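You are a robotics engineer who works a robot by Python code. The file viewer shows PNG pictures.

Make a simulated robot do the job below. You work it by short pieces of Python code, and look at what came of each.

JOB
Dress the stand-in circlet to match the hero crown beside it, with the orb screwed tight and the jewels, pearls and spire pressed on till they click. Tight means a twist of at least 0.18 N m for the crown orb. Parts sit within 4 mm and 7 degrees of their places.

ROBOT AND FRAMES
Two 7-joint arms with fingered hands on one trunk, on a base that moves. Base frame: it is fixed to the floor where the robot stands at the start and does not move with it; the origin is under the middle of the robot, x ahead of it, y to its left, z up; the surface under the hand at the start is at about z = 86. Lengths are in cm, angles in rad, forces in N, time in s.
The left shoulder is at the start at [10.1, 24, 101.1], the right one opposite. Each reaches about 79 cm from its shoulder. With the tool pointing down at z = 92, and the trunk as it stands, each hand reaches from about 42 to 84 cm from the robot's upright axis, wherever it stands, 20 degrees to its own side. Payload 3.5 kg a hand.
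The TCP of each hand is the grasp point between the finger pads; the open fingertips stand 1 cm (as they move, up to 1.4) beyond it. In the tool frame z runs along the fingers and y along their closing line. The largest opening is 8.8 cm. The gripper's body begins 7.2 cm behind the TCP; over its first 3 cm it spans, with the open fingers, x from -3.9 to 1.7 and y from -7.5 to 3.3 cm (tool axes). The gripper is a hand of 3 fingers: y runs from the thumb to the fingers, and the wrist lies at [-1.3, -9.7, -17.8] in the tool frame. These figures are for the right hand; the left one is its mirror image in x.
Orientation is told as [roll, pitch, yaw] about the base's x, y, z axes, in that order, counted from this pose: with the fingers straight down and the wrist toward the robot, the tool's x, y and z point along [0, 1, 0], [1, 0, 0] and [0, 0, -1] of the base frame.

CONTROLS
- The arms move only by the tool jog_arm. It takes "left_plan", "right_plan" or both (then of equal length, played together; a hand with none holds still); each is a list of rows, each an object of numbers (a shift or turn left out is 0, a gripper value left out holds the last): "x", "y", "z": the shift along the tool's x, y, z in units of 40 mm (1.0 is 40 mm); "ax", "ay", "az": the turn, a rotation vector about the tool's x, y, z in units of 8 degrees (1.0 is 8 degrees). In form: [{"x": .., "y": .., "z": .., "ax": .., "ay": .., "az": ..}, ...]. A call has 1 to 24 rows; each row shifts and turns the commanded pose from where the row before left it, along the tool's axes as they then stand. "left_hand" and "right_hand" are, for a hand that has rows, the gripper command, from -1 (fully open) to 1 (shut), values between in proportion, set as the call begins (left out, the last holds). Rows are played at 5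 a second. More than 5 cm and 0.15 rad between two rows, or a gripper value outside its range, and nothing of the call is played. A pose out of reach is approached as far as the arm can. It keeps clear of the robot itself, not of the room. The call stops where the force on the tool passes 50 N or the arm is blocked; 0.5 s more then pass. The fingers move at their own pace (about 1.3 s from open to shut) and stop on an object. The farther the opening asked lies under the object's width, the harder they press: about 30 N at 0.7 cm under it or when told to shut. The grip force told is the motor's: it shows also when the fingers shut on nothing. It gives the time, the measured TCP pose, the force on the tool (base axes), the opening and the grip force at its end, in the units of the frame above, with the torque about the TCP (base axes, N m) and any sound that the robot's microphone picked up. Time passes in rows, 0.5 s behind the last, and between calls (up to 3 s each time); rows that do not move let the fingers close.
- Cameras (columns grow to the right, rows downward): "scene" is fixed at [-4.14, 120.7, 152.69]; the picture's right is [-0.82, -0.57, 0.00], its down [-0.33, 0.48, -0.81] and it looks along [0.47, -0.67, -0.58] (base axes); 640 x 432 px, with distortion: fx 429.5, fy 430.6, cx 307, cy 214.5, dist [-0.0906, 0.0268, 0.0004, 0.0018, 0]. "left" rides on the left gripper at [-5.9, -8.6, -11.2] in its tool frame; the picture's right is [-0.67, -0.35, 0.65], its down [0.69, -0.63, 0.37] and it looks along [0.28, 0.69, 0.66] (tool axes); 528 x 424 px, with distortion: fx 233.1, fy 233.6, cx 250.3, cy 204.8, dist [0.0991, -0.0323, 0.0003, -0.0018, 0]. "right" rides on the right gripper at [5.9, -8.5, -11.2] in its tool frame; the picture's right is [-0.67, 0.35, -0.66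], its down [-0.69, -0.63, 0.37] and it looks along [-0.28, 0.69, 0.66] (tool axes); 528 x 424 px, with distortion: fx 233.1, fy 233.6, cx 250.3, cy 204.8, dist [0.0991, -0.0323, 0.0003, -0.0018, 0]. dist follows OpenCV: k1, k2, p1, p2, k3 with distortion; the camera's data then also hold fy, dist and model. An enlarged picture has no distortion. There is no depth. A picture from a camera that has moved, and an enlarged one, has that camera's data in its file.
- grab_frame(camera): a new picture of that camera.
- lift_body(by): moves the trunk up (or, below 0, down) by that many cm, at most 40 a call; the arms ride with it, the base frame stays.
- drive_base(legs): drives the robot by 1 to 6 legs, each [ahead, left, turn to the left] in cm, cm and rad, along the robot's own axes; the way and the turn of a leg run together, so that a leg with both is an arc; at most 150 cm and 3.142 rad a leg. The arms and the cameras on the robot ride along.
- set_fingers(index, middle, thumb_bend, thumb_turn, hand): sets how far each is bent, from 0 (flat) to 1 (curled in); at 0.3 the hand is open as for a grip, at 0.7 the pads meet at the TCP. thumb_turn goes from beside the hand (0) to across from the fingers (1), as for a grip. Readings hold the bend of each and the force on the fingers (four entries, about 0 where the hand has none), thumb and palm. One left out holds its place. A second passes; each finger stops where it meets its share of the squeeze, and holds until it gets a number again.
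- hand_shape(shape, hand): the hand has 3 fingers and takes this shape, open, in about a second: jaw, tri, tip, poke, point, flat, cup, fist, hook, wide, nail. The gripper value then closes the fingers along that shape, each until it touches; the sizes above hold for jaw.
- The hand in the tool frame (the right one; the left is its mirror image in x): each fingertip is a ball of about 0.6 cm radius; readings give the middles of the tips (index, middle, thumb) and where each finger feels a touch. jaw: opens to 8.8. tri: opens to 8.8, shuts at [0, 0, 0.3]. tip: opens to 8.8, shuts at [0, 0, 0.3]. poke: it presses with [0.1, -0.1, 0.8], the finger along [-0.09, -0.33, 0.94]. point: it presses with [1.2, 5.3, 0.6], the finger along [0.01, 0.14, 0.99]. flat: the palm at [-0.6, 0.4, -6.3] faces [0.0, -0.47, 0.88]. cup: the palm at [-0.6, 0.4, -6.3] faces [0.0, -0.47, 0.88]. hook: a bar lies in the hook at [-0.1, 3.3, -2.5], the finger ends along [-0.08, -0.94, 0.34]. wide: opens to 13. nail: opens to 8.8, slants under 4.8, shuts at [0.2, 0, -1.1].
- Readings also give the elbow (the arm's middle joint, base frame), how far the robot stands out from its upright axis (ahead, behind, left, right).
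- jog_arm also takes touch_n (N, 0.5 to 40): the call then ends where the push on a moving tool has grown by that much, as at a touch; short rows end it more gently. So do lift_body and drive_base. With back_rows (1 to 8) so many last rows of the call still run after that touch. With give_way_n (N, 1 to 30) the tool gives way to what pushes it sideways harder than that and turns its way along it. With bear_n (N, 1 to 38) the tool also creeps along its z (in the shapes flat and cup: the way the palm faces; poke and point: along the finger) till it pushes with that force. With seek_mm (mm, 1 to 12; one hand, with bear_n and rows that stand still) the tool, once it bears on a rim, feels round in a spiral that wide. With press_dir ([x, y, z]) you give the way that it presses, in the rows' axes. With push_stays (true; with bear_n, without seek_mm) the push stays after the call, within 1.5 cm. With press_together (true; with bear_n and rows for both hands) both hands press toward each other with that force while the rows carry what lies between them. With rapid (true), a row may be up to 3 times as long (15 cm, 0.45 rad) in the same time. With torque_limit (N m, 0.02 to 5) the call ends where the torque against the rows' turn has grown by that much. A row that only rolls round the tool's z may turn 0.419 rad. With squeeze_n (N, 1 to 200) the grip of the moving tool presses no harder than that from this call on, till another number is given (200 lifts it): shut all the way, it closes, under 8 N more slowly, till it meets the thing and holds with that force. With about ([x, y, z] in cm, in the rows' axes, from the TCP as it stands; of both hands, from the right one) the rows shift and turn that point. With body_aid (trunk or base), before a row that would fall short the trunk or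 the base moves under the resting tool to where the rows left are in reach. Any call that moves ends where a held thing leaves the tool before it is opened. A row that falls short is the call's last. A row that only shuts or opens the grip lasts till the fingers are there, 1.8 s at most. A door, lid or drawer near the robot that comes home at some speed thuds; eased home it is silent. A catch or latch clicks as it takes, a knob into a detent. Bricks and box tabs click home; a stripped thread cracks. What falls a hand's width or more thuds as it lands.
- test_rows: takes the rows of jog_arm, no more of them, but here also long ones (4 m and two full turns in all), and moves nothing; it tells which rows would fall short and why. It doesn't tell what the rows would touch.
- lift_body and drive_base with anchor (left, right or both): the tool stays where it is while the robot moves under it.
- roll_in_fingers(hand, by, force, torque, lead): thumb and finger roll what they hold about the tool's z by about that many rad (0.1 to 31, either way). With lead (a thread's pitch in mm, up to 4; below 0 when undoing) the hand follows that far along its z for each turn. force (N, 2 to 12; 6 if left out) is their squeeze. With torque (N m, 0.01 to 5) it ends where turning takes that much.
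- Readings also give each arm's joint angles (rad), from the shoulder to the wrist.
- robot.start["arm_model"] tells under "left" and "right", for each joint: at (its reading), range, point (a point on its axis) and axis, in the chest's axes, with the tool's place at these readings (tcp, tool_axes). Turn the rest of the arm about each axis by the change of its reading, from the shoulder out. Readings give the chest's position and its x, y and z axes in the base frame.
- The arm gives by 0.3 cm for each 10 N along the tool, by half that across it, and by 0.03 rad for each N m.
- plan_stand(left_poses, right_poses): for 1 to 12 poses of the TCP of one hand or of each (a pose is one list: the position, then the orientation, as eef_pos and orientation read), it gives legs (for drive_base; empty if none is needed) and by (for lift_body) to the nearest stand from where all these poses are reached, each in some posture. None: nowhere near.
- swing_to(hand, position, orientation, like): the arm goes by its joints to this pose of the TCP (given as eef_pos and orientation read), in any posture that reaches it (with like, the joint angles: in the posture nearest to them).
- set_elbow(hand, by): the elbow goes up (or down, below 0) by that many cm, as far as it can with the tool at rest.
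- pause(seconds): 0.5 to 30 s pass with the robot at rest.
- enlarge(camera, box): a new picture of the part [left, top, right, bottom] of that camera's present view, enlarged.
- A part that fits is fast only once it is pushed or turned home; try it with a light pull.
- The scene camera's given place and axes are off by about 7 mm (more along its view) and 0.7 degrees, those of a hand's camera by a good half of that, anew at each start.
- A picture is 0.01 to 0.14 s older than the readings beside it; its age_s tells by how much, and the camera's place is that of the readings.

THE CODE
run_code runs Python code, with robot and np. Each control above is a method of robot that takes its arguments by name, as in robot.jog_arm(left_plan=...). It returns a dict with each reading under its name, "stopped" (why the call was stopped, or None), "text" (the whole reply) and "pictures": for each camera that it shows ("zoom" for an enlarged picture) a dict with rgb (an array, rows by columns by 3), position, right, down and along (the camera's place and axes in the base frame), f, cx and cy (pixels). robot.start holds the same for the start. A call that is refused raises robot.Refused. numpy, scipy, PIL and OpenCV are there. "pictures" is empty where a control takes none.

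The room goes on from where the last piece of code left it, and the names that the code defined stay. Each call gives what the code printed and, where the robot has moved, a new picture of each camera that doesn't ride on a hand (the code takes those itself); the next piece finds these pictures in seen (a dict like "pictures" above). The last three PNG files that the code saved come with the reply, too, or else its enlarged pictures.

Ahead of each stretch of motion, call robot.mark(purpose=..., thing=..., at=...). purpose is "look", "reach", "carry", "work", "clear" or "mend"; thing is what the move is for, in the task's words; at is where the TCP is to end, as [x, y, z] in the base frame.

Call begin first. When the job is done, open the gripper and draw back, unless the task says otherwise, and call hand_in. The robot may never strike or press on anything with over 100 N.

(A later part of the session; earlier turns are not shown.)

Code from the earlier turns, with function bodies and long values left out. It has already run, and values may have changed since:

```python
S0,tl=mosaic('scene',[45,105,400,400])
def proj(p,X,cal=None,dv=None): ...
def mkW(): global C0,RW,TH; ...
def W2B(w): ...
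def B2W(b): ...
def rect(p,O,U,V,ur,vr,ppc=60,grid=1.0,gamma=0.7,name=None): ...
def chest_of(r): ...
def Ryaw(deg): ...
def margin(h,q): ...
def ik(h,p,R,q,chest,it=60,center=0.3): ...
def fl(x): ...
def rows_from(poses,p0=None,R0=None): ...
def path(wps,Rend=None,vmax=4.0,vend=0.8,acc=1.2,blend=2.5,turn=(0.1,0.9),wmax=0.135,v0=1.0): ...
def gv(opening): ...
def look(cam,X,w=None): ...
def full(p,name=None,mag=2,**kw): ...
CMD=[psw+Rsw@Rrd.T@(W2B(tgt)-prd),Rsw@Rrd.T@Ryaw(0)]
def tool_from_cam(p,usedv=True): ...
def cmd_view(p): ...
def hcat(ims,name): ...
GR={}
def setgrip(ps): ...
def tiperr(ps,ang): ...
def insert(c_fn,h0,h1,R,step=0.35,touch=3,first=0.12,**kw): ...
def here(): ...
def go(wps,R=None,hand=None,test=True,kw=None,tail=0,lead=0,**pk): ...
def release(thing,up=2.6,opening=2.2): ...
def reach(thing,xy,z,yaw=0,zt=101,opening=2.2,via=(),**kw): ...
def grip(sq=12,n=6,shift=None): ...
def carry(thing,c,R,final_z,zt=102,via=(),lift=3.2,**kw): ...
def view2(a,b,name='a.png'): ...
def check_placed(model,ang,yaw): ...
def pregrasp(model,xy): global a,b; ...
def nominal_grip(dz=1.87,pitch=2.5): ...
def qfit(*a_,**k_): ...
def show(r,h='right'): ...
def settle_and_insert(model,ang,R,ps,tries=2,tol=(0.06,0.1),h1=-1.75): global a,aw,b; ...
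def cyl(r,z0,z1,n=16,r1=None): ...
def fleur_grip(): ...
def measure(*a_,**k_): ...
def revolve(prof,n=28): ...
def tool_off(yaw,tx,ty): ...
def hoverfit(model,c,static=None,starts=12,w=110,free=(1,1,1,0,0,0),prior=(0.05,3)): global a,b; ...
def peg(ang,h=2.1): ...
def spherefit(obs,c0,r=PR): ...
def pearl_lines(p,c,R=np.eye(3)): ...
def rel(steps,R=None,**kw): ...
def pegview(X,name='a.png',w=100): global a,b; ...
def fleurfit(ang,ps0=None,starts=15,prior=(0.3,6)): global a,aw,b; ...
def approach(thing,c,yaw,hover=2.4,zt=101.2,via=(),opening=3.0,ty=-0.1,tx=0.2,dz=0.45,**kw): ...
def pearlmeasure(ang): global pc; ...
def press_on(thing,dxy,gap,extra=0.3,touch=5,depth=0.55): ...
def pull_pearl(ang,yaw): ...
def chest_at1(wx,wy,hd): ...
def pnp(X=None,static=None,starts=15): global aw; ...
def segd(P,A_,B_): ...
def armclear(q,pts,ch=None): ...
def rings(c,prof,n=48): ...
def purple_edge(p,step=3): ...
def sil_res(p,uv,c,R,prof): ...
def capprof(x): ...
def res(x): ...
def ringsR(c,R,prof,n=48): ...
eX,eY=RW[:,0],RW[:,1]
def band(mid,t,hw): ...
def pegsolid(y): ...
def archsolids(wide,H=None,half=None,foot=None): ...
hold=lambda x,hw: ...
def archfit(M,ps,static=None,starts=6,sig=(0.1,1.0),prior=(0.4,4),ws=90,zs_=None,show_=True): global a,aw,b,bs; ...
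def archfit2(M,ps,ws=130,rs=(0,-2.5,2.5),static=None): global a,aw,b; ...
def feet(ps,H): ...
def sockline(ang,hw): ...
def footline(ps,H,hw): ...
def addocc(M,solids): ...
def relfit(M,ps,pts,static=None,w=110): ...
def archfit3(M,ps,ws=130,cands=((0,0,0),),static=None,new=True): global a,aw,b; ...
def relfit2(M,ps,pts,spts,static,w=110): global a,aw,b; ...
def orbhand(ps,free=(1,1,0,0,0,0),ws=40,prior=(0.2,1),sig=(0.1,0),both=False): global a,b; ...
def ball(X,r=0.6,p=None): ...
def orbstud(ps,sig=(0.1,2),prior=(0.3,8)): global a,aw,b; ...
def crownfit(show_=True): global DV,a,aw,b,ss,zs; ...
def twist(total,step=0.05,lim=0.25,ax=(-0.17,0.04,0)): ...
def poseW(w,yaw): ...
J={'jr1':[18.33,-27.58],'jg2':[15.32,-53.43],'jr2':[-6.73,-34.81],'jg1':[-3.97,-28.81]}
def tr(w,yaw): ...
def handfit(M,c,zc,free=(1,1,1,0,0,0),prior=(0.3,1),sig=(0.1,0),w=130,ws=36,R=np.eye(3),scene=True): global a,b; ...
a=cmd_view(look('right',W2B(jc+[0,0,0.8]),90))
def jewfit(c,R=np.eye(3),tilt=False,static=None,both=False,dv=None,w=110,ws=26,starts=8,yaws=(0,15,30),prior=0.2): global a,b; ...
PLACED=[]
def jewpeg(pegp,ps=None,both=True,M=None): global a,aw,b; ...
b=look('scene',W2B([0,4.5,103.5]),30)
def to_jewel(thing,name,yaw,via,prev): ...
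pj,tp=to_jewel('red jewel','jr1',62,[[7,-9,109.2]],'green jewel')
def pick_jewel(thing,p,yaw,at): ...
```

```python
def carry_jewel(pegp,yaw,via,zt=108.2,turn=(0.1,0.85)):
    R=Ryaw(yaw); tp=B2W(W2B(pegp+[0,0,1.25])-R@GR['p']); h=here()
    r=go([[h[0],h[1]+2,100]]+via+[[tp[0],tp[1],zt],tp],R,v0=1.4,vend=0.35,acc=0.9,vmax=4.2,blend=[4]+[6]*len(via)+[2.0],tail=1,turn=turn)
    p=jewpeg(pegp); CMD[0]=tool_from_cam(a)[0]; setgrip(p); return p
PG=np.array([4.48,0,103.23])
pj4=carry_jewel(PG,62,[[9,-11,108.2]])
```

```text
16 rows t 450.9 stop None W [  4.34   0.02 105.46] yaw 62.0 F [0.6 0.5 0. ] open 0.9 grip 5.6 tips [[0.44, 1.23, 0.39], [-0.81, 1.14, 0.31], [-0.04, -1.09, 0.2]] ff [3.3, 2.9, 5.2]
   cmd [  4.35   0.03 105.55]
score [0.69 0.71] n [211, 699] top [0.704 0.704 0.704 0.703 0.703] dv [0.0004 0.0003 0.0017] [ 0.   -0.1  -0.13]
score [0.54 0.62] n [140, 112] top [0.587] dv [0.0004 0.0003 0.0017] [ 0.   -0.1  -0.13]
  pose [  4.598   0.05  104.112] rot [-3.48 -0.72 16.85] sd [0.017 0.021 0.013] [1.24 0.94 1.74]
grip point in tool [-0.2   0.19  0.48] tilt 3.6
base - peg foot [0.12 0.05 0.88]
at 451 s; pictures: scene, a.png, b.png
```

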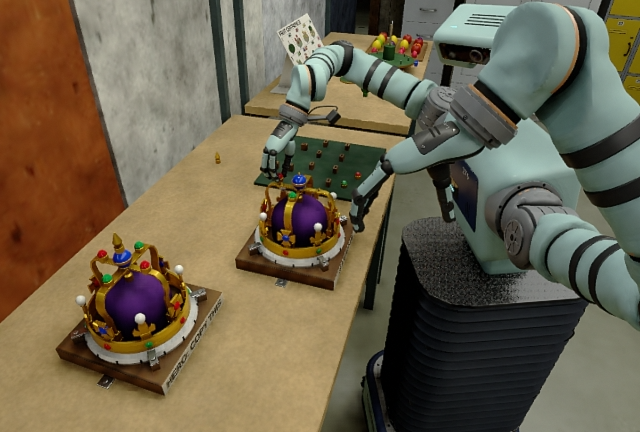

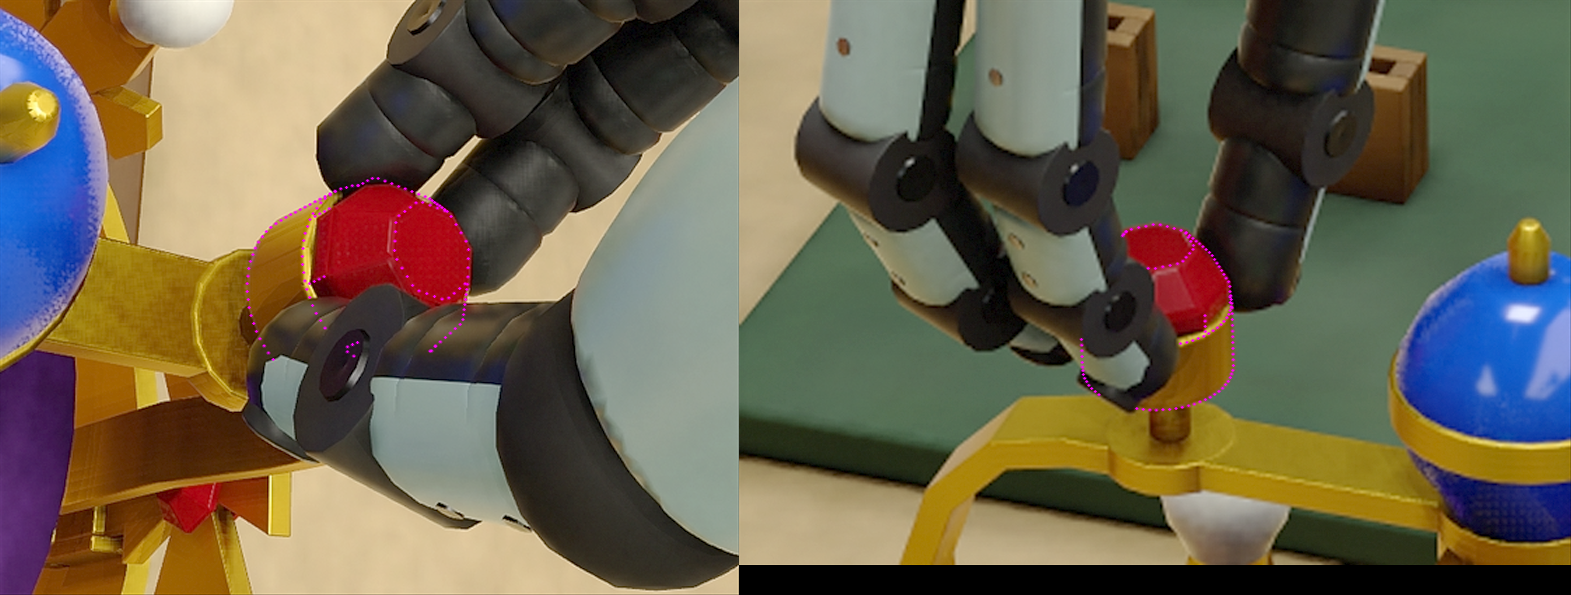

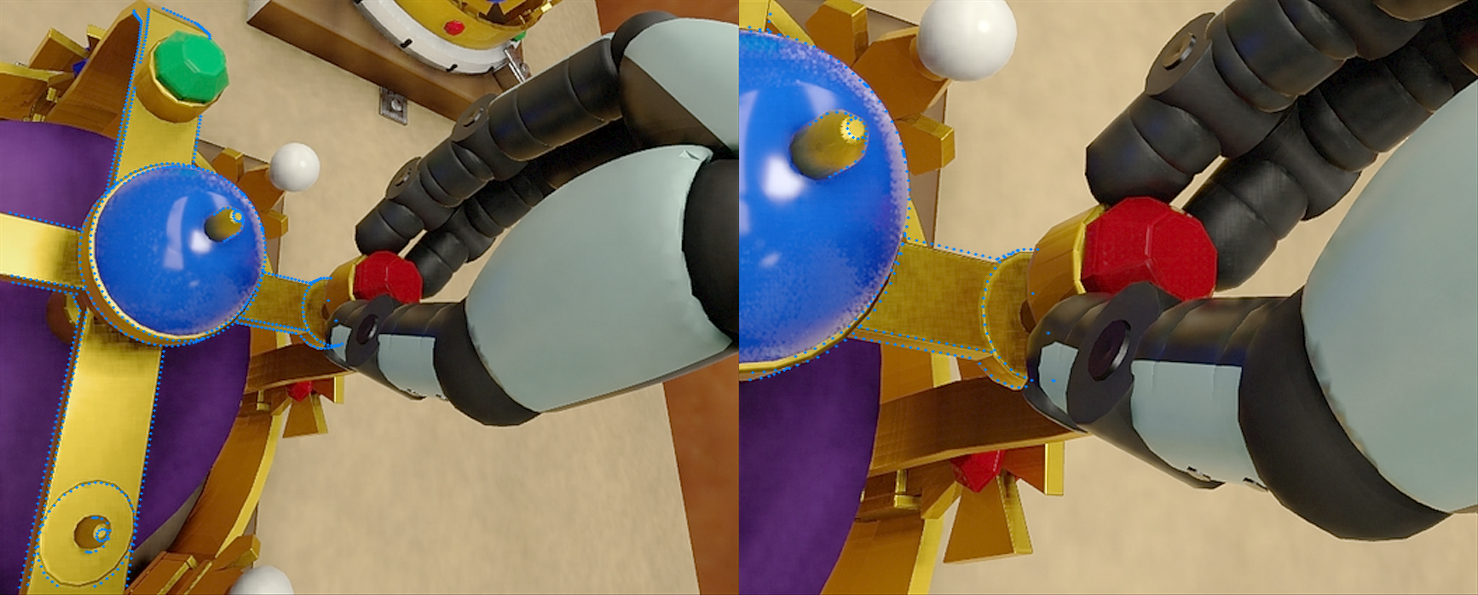

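```python
def press_jewel(thing,e,extra=0.3):
    tot=e[2]+extra; robot.mark(purpose='work',thing=thing+' (press on)',at=fl(W2B(here()-e)))
    n=int(np.ceil((tot-0.18)/0.18)); big=np.hypot(e[0],e[1])>0.15
    st=[[-e[0]*0.75,-e[1]*0.75,0],[-e[0]*0.25,-e[1]*0.25,-0.06],[0,0,-0.12]] if big else [[-e[0],-e[1],-0.06],[0,0,-0.12]]
    return rel(st+[[0,0,-(tot-0.18)/n]]*n,touch_n=6)
r=press_jewel('red jewel',np.array([0.12,0.08,0.88]))
pj5=jewpeg(PG)
```

```text
8 rows t 452.8 stop None W [  4.18  -0.08 104.54] yaw 62.0 F [1.1 1.5 2.7] open 0.92 grip 5.5 tips [[0.44, 1.23, 0.39], [-0.81, 1.14, 0.31], [-0.04, -1.09, 0.2]] ff [4.4, 3.9, 5.0]
   extra {'heard': 'snap'}
   cmd [  4.2   -0.06 104.19]
score [0.66 0.73] n [190, 642] top [0.714 0.711 0.711 0.711 0.711] dv [0.0005 0.0004 0.0012] [-0.02 -0.15  0.27]
score [0.49 0.6 ] n [138, 110] top [0.54] dv [0.0005 0.0004 0.0012] [-0.02 -0.15  0.27]
  pose [  4.453  -0.118 103.327] rot [-4.83  3.96 19.7 ] sd [0.02  0.022 0.014] [1.3  1.12 2.13]
grip point in tool [-0.23  0.26  0.5 ] tilt 6.2
base - peg foot [-0.03 -0.12  0.1 ]
at 453 s; pictures: scene, a.png, b.png
```

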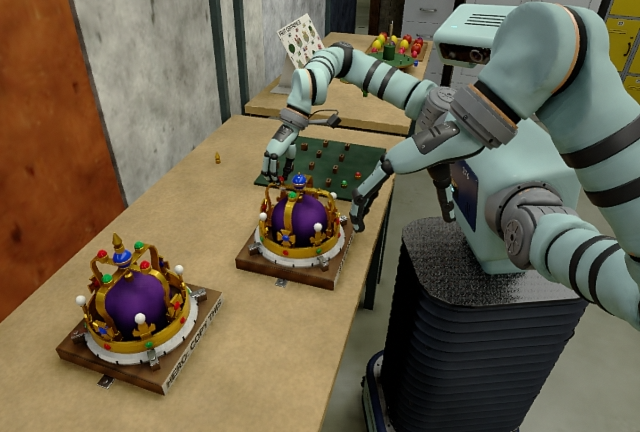

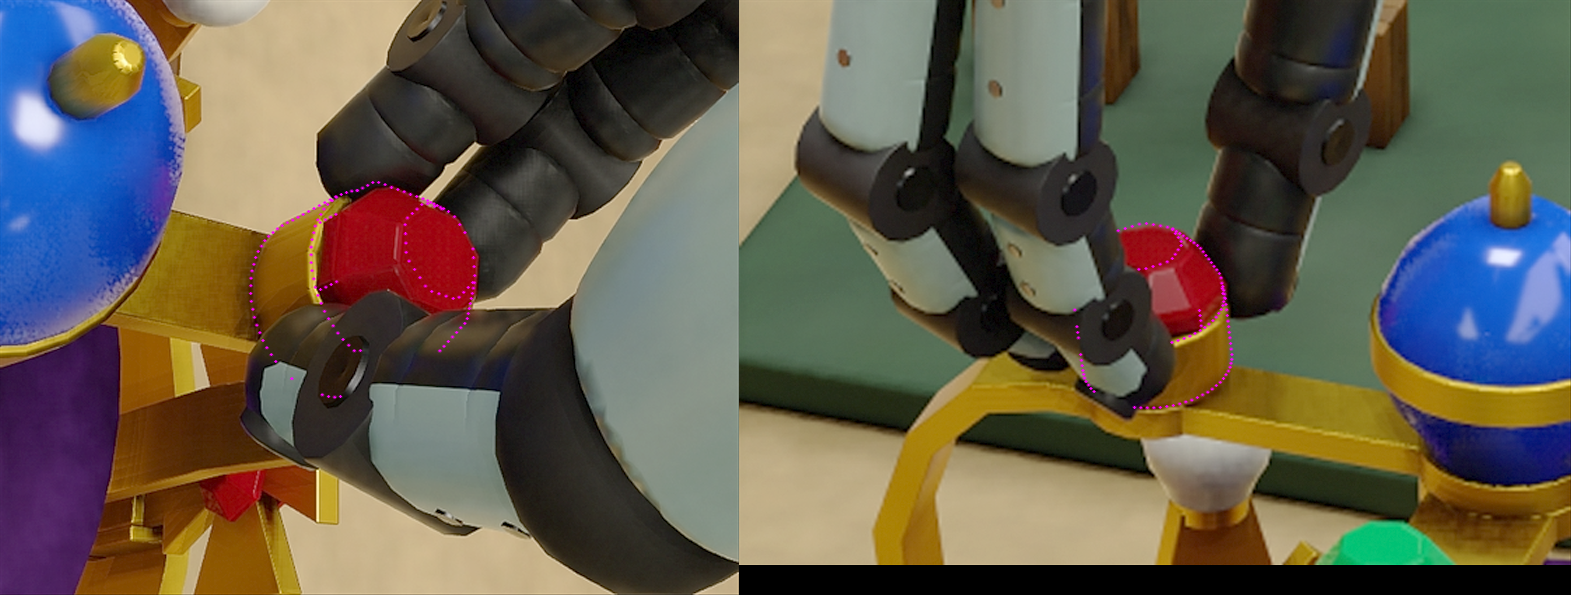

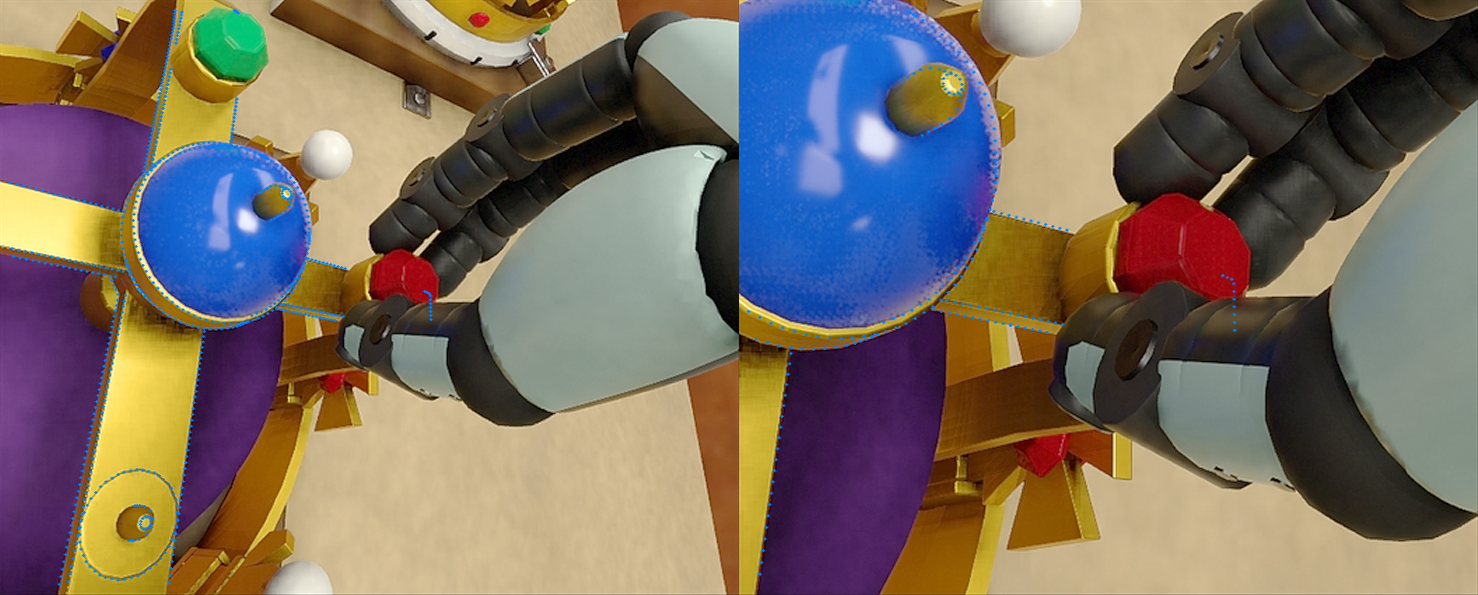

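```python
def pull_jewel(thing,pegp,up,side=(0,0)):
    robot.mark(purpose='work',thing=thing+' (light pull check)',at=fl(W2B(here()+[0,0,up])))
    r=rel([[side[0],side[1],up/3],[0,0,up/3],[0,0,up/3],[0,0,0],[0,0,0]])
    b=look('scene',W2B(pegp+[0,0,0.7]),30); a=cmd_view(look('right',W2B(pegp+[0,0,0.7]),110))
    hcat([full(a,None,1.3,step=0),full(b,None,1.2,step=0,lines=rings(pegp+[0,0,0.03],[(0.89,0),(0.47,1.7)]))],'a.png'); return r
r=pull_jewel('red jewel',PG,0.5,(0.04,0.05))
```

```text
5 rows t 453.8 stop None W [  4.27  -0.1  104.85] yaw 62.0 F [-1.2  0.1 -4.2] open 0.9 grip 5.8 tips [[0.44, 1.23, 0.39], [-0.81, 1.14, 0.31], [-0.04, -1.09, 0.2]] ff [3.4, 2.1, 5.1]
   cmd [  4.23  -0.01 104.69]
at 454 s; pictures: scene, a.png
```

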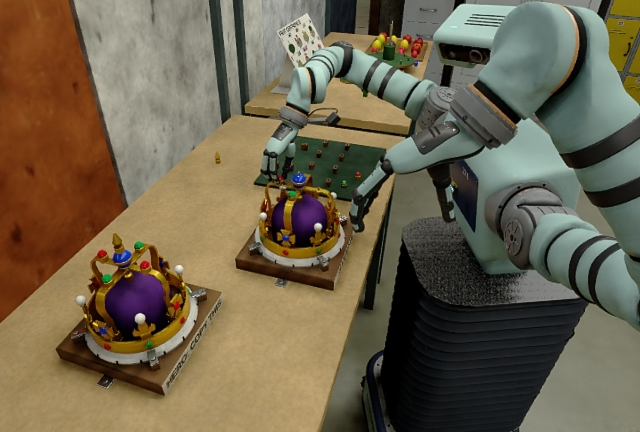

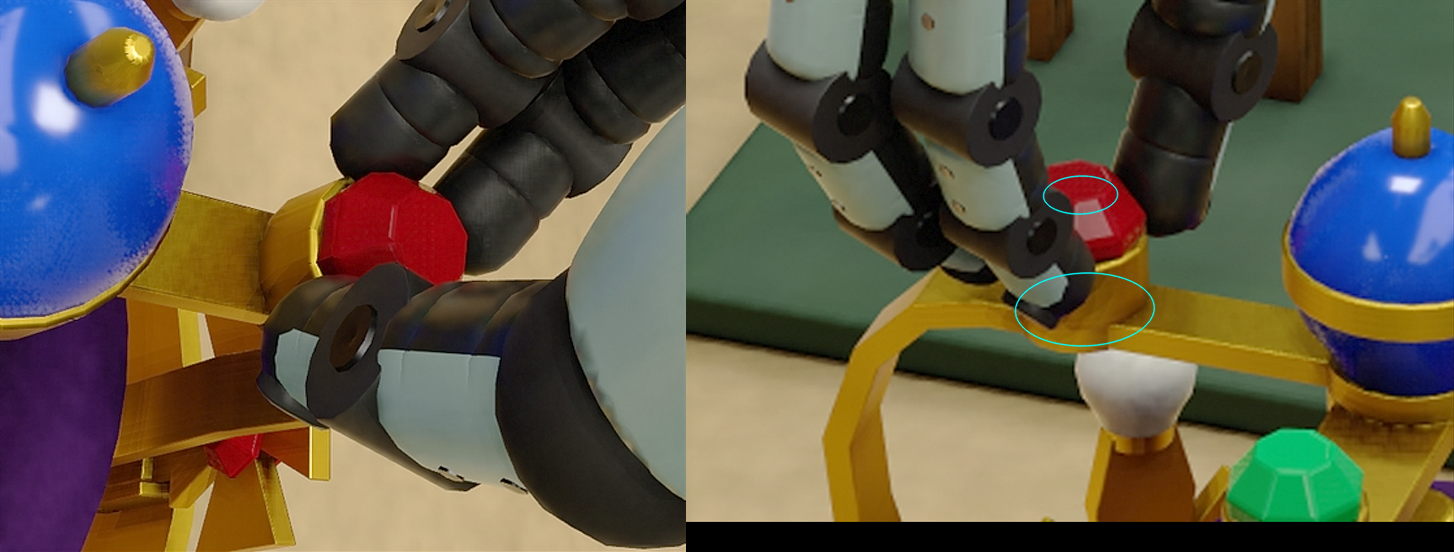

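```python
robot.mark(purpose='work',thing='arches (seat again)',at=fl(W2B(here()+[0,0,-0.42])))
r=rel([[0,0,-0.21],[0,0,-0.21],[0,0,0]])
PLACED.append(PG+[0,0,0.02])
# check the way to the near jewel first
h=here(); xy=np.array(J['jr2'])+tool_off(95,0.12,0)
poses=path([[h[0],h[1],109.4],[2,-14,109.2],[*xy,99],[*xy,90.5],[*xy,88.1]],Ryaw(95),blend=[1.5,6,6,1],v0=2,turn=(0.1,0.6))
print(len(poses),robot.test_rows(right_plan=rows_from(poses))['text'])
q=np.array(r['right_joint angles']); ch=chest_of(r)
for p_,R_ in poses:
    q,e,P=ik('right',p_,R_,q,ch,it=25); print(np.round(B2W(p_),1),'e %.2f'%e,np.round(q,2),'m %.2f'%margin('right',q).min(),'elbow',np.round(B2W(P[3])),'wrist',np.round(B2W(P[5])))
```

```text
3 rows t 454.7 stop None W [  4.46  -0.06 104.59] yaw 62.0 F [-0.9  1.1 -0.8] open 1.24 grip 5.0 tips [[0.44, 1.23, 0.39], [-0.98, 1.09, 0.26], [0.06, -1.13, 0.24]] ff [4.1, 2.0, 4.6]
   cmd [  4.23  -0.01 104.27]
16 every row is in reach
right fingertips at the last pose, as now bent (base frame): [[45.8, 22.2, 87.9], [47.1, 22.6, 88.0], [47.0, 20.1, 88.1]]
[  4.2  -0.  106.8] e 0.00 [ 1.7   1.05 -1.01  1.95  1.89 -1.49  1.07] m 0.56 elbow [  2. -37. 118.] wrist [  1.  -9. 125.]
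[  4.   -1.6 109.4] e 0.00 [ 1.71  1.08 -0.93  1.96  1.98 -1.57  1.06] m 0.56 elbow [  1. -38. 118.] wrist [  1. -11. 127.]
[  3.4  -5.4 109.3] e 0.00 [ 1.63  1.2  -0.86  2.04  2.06 -1.54  0.94] m 0.48 elbow [  0. -42. 118.] wrist [  1. -15. 127.]
[  2.8  -9.2 109.2] e 0.00 [ 1.5   1.31 -0.73  2.09  2.17 -1.54  0.78] m 0.42 elbow [ -1. -45. 117.] wrist [  1. -19. 127.]
[  1.9 -13.  108.8] e 0.00 [ 1.31  1.38 -0.53  2.14  2.28 -1.58  0.63] m 0.38 elbow [ -3. -49. 115.] wrist [  1. -23. 127.]
[  0.8 -16.5 107.8] e 0.01 [ 1.07  1.42 -0.28  2.17  2.39 -1.63  0.49] m 0.34 elbow [ -5. -51. 112.] wrist [  1. -26. 126.]
[ -0.5 -19.9 106.3] e 0.01 [ 0.81  1.45 -0.04  2.21  2.48 -1.67  0.34] m 0.30 elbow [ -7. -54. 111.] wrist [  0. -30. 124.]
[ -1.9 -23.1 104.7] e 0.01 [ 0.52  1.47  0.2   2.24  2.56 -1.69  0.19] m 0.27 elbow [-11. -56. 109.] wrist [ -0. -33. 122.]
[ -3.3 -26.4 103.1] e 0.02 [ 0.18  1.49  0.47  2.27  2.62 -1.68  0.04] m 0.24 elbow [-14. -59. 109.] wrist [ -1. -36. 121.]
[ -4.6 -29.6 101.5] e 0.02 [-0.15  1.45  0.73  2.3   2.64 -1.68 -0.08] m 0.21 elbow [-19. -60. 109.] wrist [ -3. -39. 119.]
[ -5.9 -32.7  99.5] e 0.02 [-0.36  1.35  0.87  2.32  2.64 -1.72 -0.18] m 0.19 elbow [-23. -62. 107.] wrist [ -4. -42. 117.]
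[ -6.7 -34.6  96.5] e 0.02 [-0.44  1.25  0.86  2.34  2.59 -1.74 -0.26] m 0.17 elbow [-25. -62. 105.] wrist [ -5. -44. 114.]
[ -6.8 -34.8  93.4] e 0.01 [-0.43  1.18  0.77  2.35  2.49 -1.73 -0.31] m 0.17 elbow [-26. -61. 103.] wrist [ -5. -44. 111.]
[ -6.8 -34.8  90.9] e 0.01 [-0.41  1.13  0.69  2.35  2.41 -1.72 -0.35] m 0.17 elbow [-27. -61. 101.] wrist [ -5. -44. 109.]
[ -6.8 -34.8  89.2] e 0.01 [-0.4   1.09  0.63  2.34  2.36 -1.72 -0.38] m 0.17 elbow [-27. -61. 100.] wrist [ -5. -44. 107.]
[ -6.8 -34.8  88.1] e 0.01 [-0.4   1.07  0.6   2.33  2.32 -1.71 -0.39] m 0.18 elbow [-28. -60. 100.] wrist [ -5. -44. 106.]
at 455 s; pictures: scene
```

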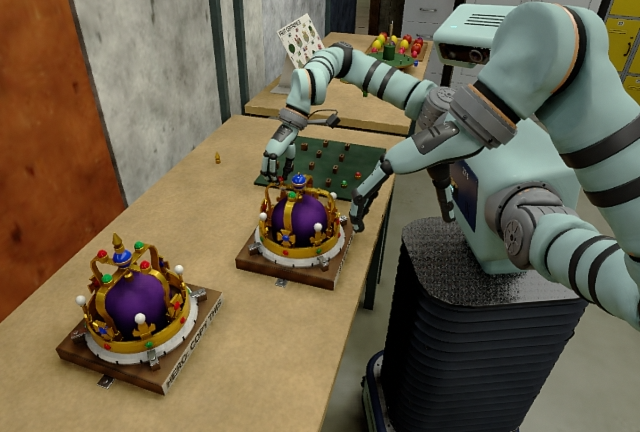

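```python
bb=look('scene',W2B([-15,-70,92]),200)
for nm,X in (('elbow',[-27,-61,100]),): print(proj(bb,W2B(X)))
box_=[W2B([[-34,-68,z],[-20,-68,z],[-20,-54,z],[-34,-54,z],[-34,-68,z]]) for z in (93,)]
full(bb,'a.png',1.7,lines=box_,pts=[W2B([x,y,86.07]) for x in(-16.9,0,20) for y in(-60,-70,-80)])
rect(S0,W2B([0,0,86.07]),eX,eY,(-45,50),(-130,-40),ppc=10,grid=10,name='b.png')
```

```text
[432.03830929 199.20903032]
at 455 s; pictures: a.png, b.png
```

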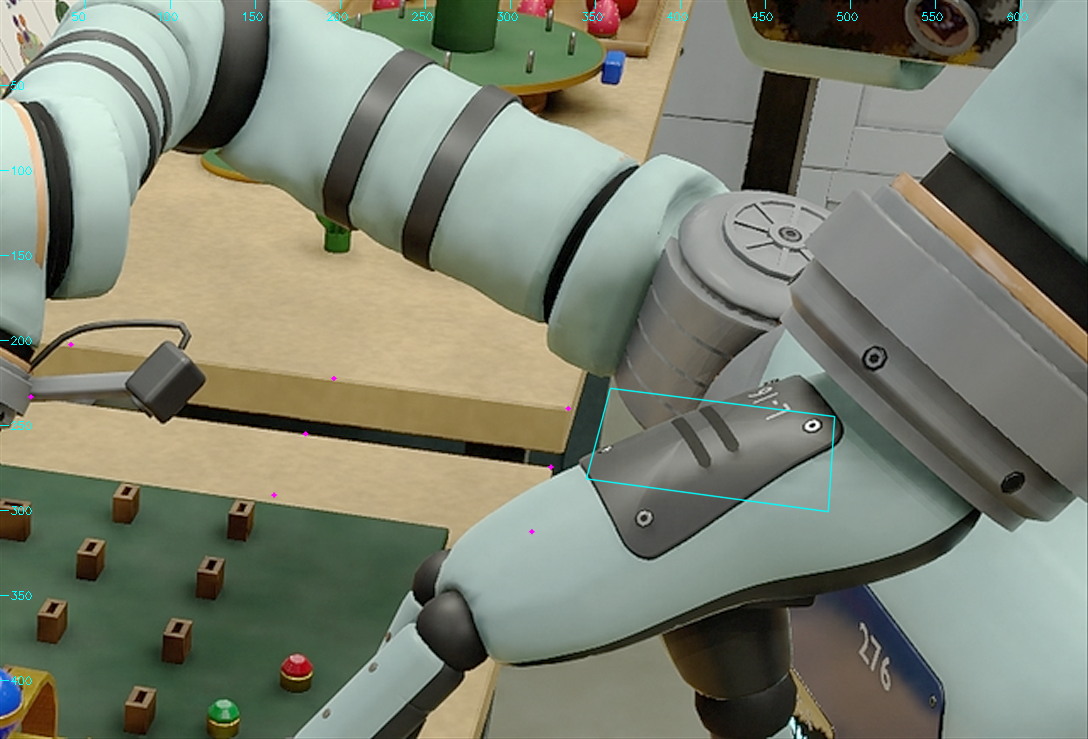

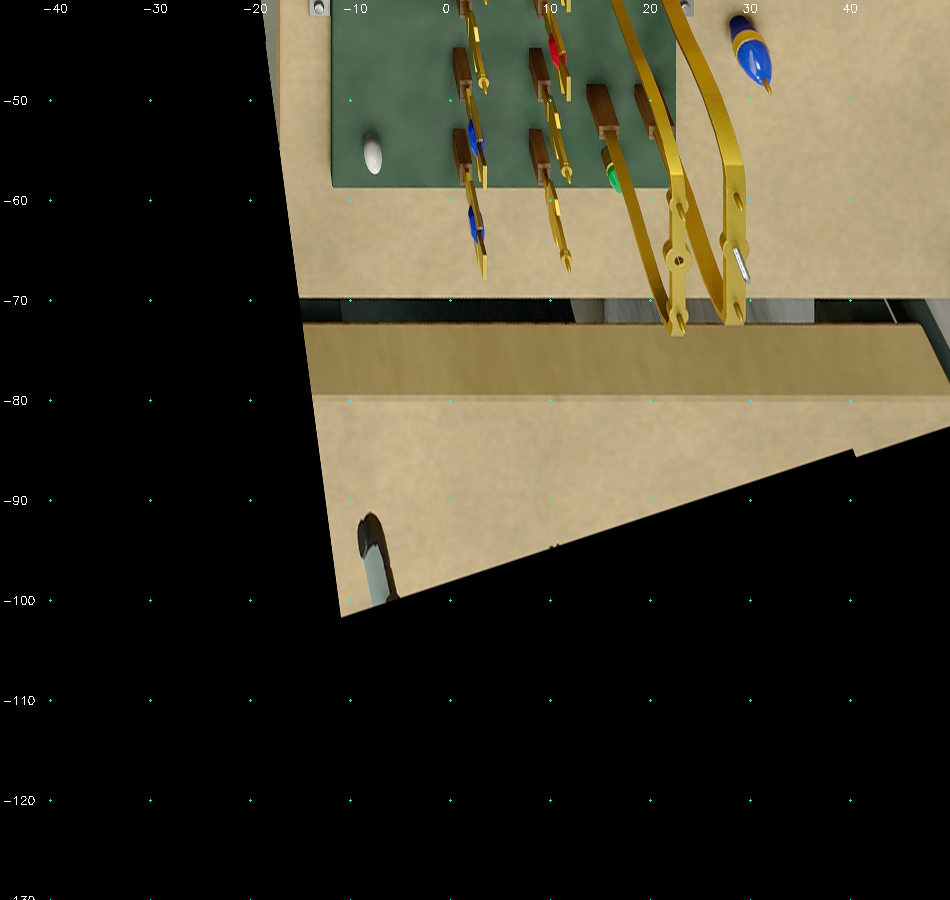

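```python
def to_jewel(thing,name,yaw,via,prev,**pk):
    h=here(); robot.mark(purpose='clear',thing=prev,at=fl(W2B([h[0],h[1],107.2])))
    r=go([[h[0],h[1],107.2]],hand=gv(3.1),lead=2,v0=0.5,vend=2.0,acc=0.8)
    jc=np.array(J[name]+[87.07]); xy=jc[:2]+tool_off(yaw,0.12,0); robot.mark(purpose='reach',thing=thing,at=fl(W2B([*xy,88.15])))
    r=go([[h[0],h[1],108.6]]+via+[[*xy,99],[*xy,90.5]],Ryaw(yaw),**{**dict(blend=[1.2]+[6]*len(via)+[6],v0=2.0,vend=0.35,acc=1.0,turn=(0.05,0.6),tail=1),**pk})
    print(r['right_joint angles'],np.round(B2W(r['right_elbow'])))
    p=jewfit(jc,yaws=(0,15,30),prior=0.15,ws=36); tp=B2W(tool_from_cam(a)[0]); return p,tp
pj,tp=to_jewel('second red jewel','jr2',95,[[2,-14,108.4]],'red jewel',vmax=2.8)
bo=look('scene',W2B([0,0,103]),70); full(bo,'b.png',1.5,step=0)
```

```text
5 rows t 457.1 stop None W [  4.3    0.21 107.65] yaw 62.0 F [-0.6  0.9  0. ] open 3.03 grip 0.0 tips [[0.47, 2.1, 0.33], [-0.95, 2.2, 0.34], [-0.01, -2.24, 0.27]] ff [0.1, 0.1, 0.1]
   cmd [  4.23  -0.01 107.2 ]
20 rows t 462.0 stop None W [ -6.65 -34.95  90.68] yaw 95.0 F [-0.7  0.  -0.7] open 3.04 grip 0.0 tips [[0.47, 2.1, 0.33], [-0.95, 2.2, 0.34], [-0.01, -2.24, 0.27]] ff [0.1, 0.0, 0.0]
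   cmd [ -6.85 -34.82  90.5 ]
[1.372, 2.297, -1.684, 2.403, 2.623, -0.883, -1.187] [-25. -59. 123.]
score [0.63] n [181] top [0.627] dv [0. 0. 0.] [0. 0. 0.]
  pose [ -6.889 -34.7    87.05 ] rot [ 0.    0.   16.78] sd [0.029 0.049 0.075] [0.   0.   1.73]
grip point in tool [0.1  0.13 2.75] tilt 0.0
at 462 s; pictures: scene, a.png, b.png
```

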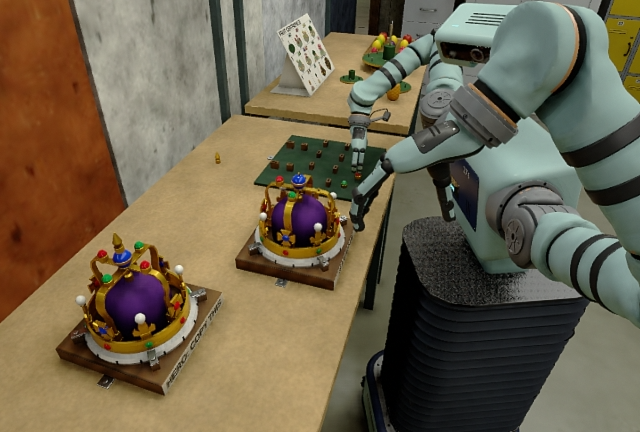

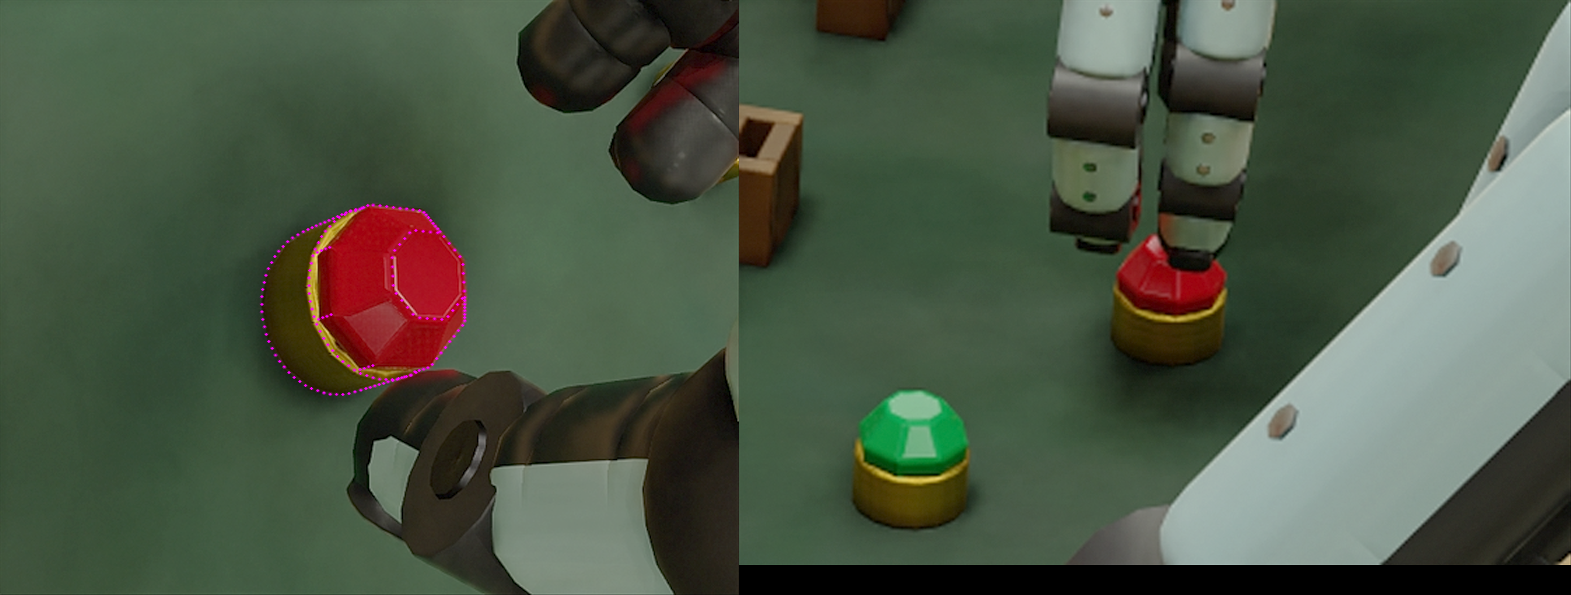

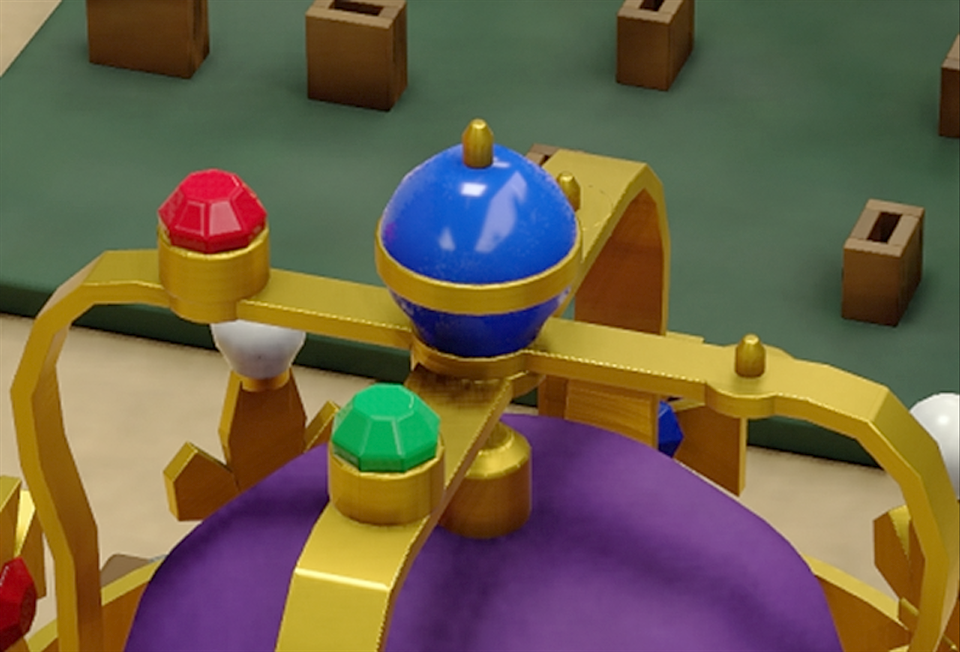

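```python
p2=pick_jewel('second red jewel',pj,95,[-4.5,0,104.3])
```

```text
move [-0.21  0.08 -2.5 ]
5 rows t 463.4 stop None W [ -6.92 -34.78  88.26] yaw 95.0 F [ 0.1  1.3 -0.4] open 3.04 grip 0.0 tips [[0.47, 2.1, 0.33], [-0.95, 2.2, 0.34], [-0.01, -2.24, 0.27]] ff [0.0, 0.0, 0.0]
   cmd [ -7.06 -34.74  88.  ]
score [0.65] n [178] top [0.645] dv [0. 0. 0.] [0. 0. 0.]
  pose [ -6.941 -34.717  86.92 ] rot [ 0.    0.   16.82] sd [0.031 0.049 0.065] [0.   0.   1.78]
grip point in tool [-0.04 -0.    0.36] tilt 0.0
7 rows t 465.5 stop None W [ -6.93 -34.76  88.27] yaw 95.0 F [ 0.2 -0.   0.3] open 1.09 grip 4.1 tips [[0.51, 1.14, 0.4], [-1.04, 1.14, 0.37], [0.0, -1.35, 0.32]] ff [2.6, 1.6, 3.5]
   cmd [ -7.1  -34.77  87.96]
4 rows t 466.8 stop None W [ -7.1  -34.85  91.71] yaw 95.0 F [-0.2 -0.4  0.1] open 1.09 grip 3.7 tips [[0.5, 1.06, 0.3], [-1.04, 1.14, 0.37], [0.0, -1.35, 0.32]] ff [2.3, 1.5, 3.4]
   cmd [ -7.1  -34.77  91.46]
score [0.5] n [177] top [0.506] dv [0. 0. 0.] [0. 0. 0.]
  pose [ -6.8   -34.773  90.515] rot [ 0.19 -1.36 19.56] sd [0.039 0.065 0.082] [1.47 1.15 1.95]
grip point in tool [-0.21 -0.05  0.25] tilt 1.4
at 467 s; pictures: scene, a.png
```

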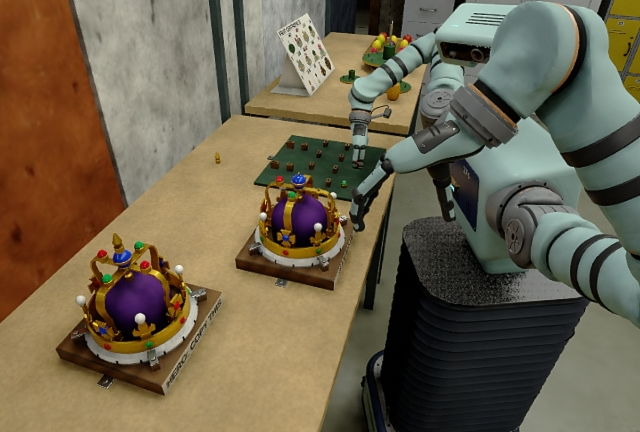

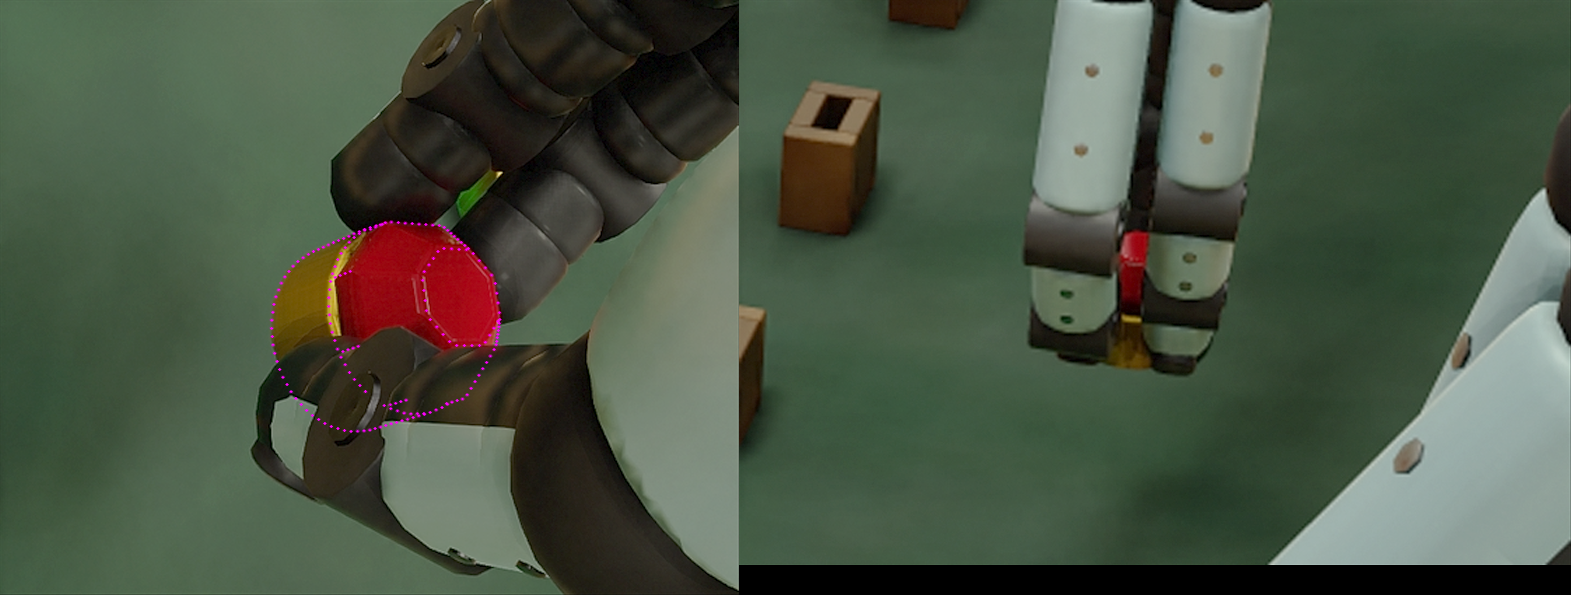

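```python
CMD[0]=CMD[0]+[0,0,0.15]
PG=np.array([-4.52,0,103.23])
def carry_jewel(pegp,yaw,via,zt=108.2,turn=(0.1,0.85),vmax=4.2,both=True):
    R=Ryaw(yaw); tp=B2W(W2B(pegp+[0,0,1.3])-R@GR['p']); h=here()
    r=go([[h[0],h[1]+2,100]]+via+[[tp[0],tp[1],zt],tp],R,v0=1.4,vend=0.35,acc=0.9,vmax=vmax,blend=[4]+[6]*len(via)+[2.0],tail=1,turn=turn)
    p=jewpeg(pegp,both=both); CMD[0]=tool_from_cam(a)[0]; setgrip(p); return p
pj4=carry_jewel(PG,78,[[-5,-13,108.2]],turn=(0.45,0.9),vmax=3.0)
```

```text
19 rows t 471.4 stop None W [ -4.41   0.12 105.51] yaw 77.9 F [ 0.8  0.5 -0.5] open 1.08 grip 3.9 tips [[0.52, 1.02, 0.31], [-0.84, 1.21, 0.31], [0.0, -1.35, 0.32]] ff [1.9, 2.4, 3.5]
   cmd [ -4.73   0.08 105.61]
score [0.5  0.56] n [294, 560] top [0.545 0.545 0.545 0.545 0.545] dv [-0.0001 -0.0001  0.    ] [ 0.13 -0.12  0.02]
score [0.49 0.45] n [150, 113] top [0.466] dv [-0.0001 -0.0001  0.    ] [ 0.13 -0.12  0.02]
  pose [ -4.21   -0.123 104.346] rot [-5.08  2.2   1.86] sd [0.022 0.026 0.014] [1.31 1.27 2.23]
grip point in tool [-0.4   0.08  0.49] tilt 5.5
base - peg foot [ 0.31 -0.12  1.12]
at 471 s; pictures: scene, a.png, b.png
```

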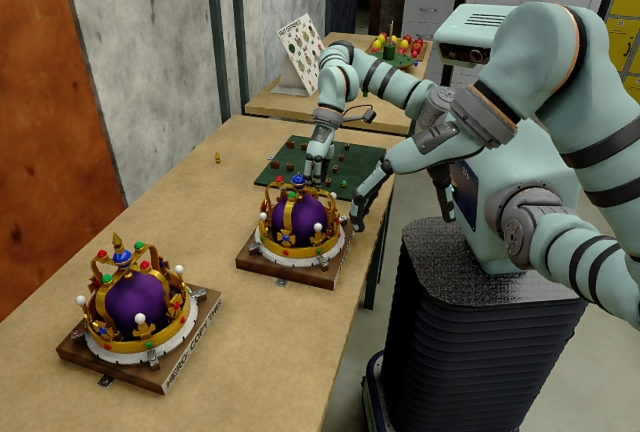

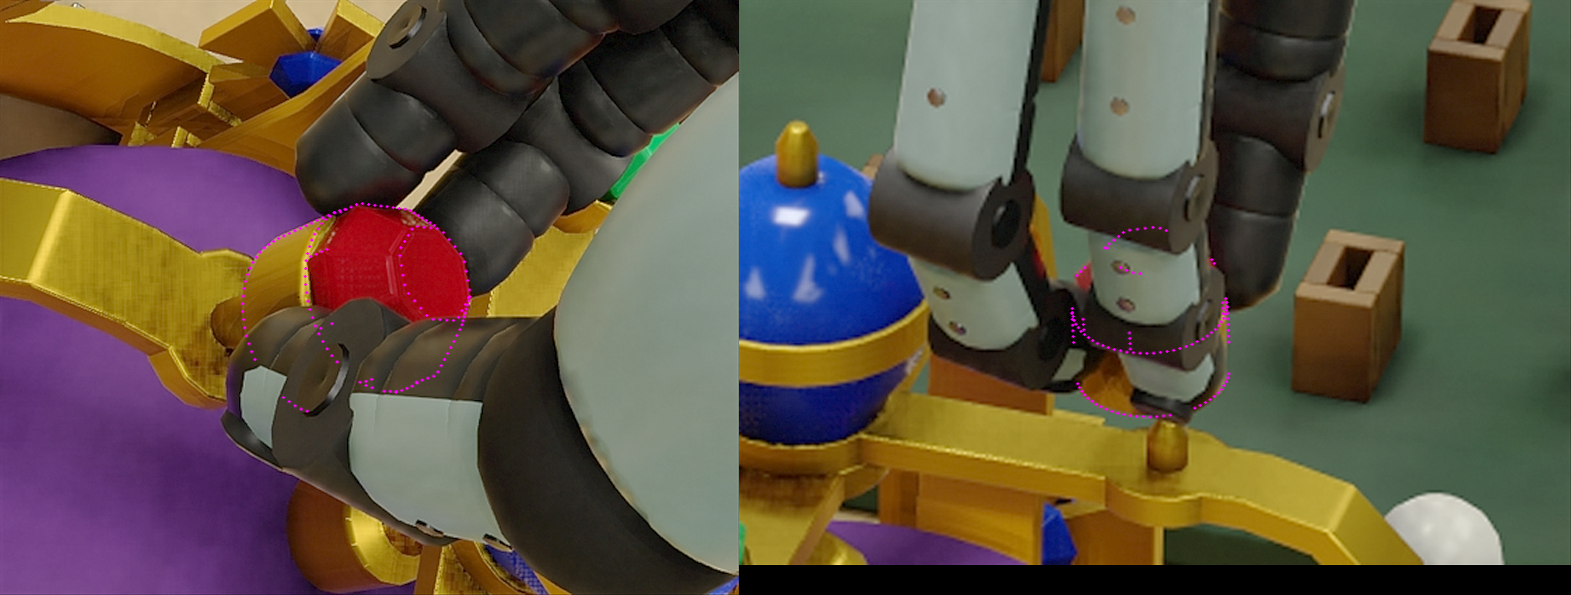

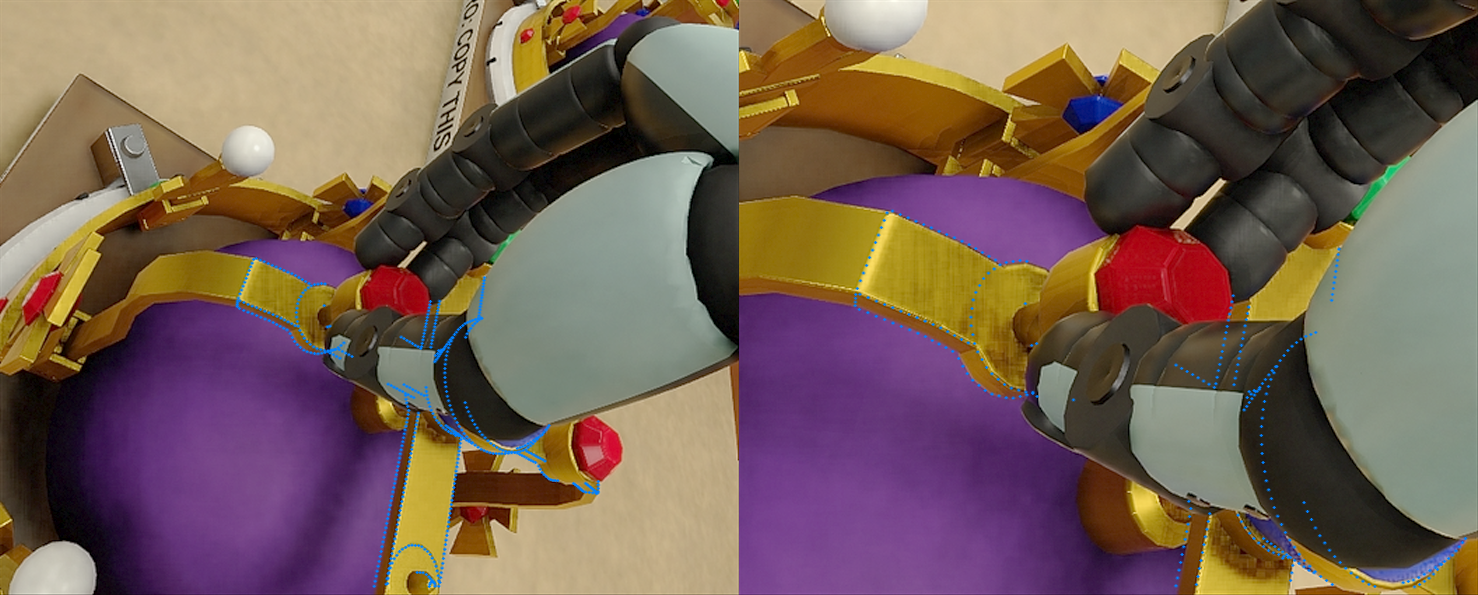

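```python
r=press_jewel('second red jewel',np.array([0.29,-0.1,1.12]))
pj5=jewpeg(PG)
```

```text
10 rows t 473.9 stop None W [ -4.96   0.11 104.14] yaw 77.8 F [-0.4  0.2  5. ] open 1.1 grip 5.7 tips [[0.5, 0.86, 0.33], [-0.84, 1.21, 0.31], [-0.15, -1.17, 0.15]] ff [2.3, 3.9, 5.9]
   extra {'heard': 'snap'}
   cmd [ -4.88   0.05 104.2 ]
score [0.47 0.64] n [210, 423] top [0.569 0.569 0.569 0.569 0.569] dv [-0.0004  0.0001  0.0004] [-0.01 -0.09  0.04]
score [0.46 0.37] n [158, 119] top [0.423] dv [-0.0004  0.0001  0.0004] [-0.01 -0.09  0.04]
  pose [ -4.454  -0.03  103.255] rot [-2.08 -0.78  2.67] sd [0.022 0.03  0.017] [1.53 1.13 2.37]
grip point in tool [-0.42  0.05  0.27] tilt 2.2
base - peg foot [ 0.07 -0.03  0.03]
at 474 s; pictures: scene, a.png, b.png
```

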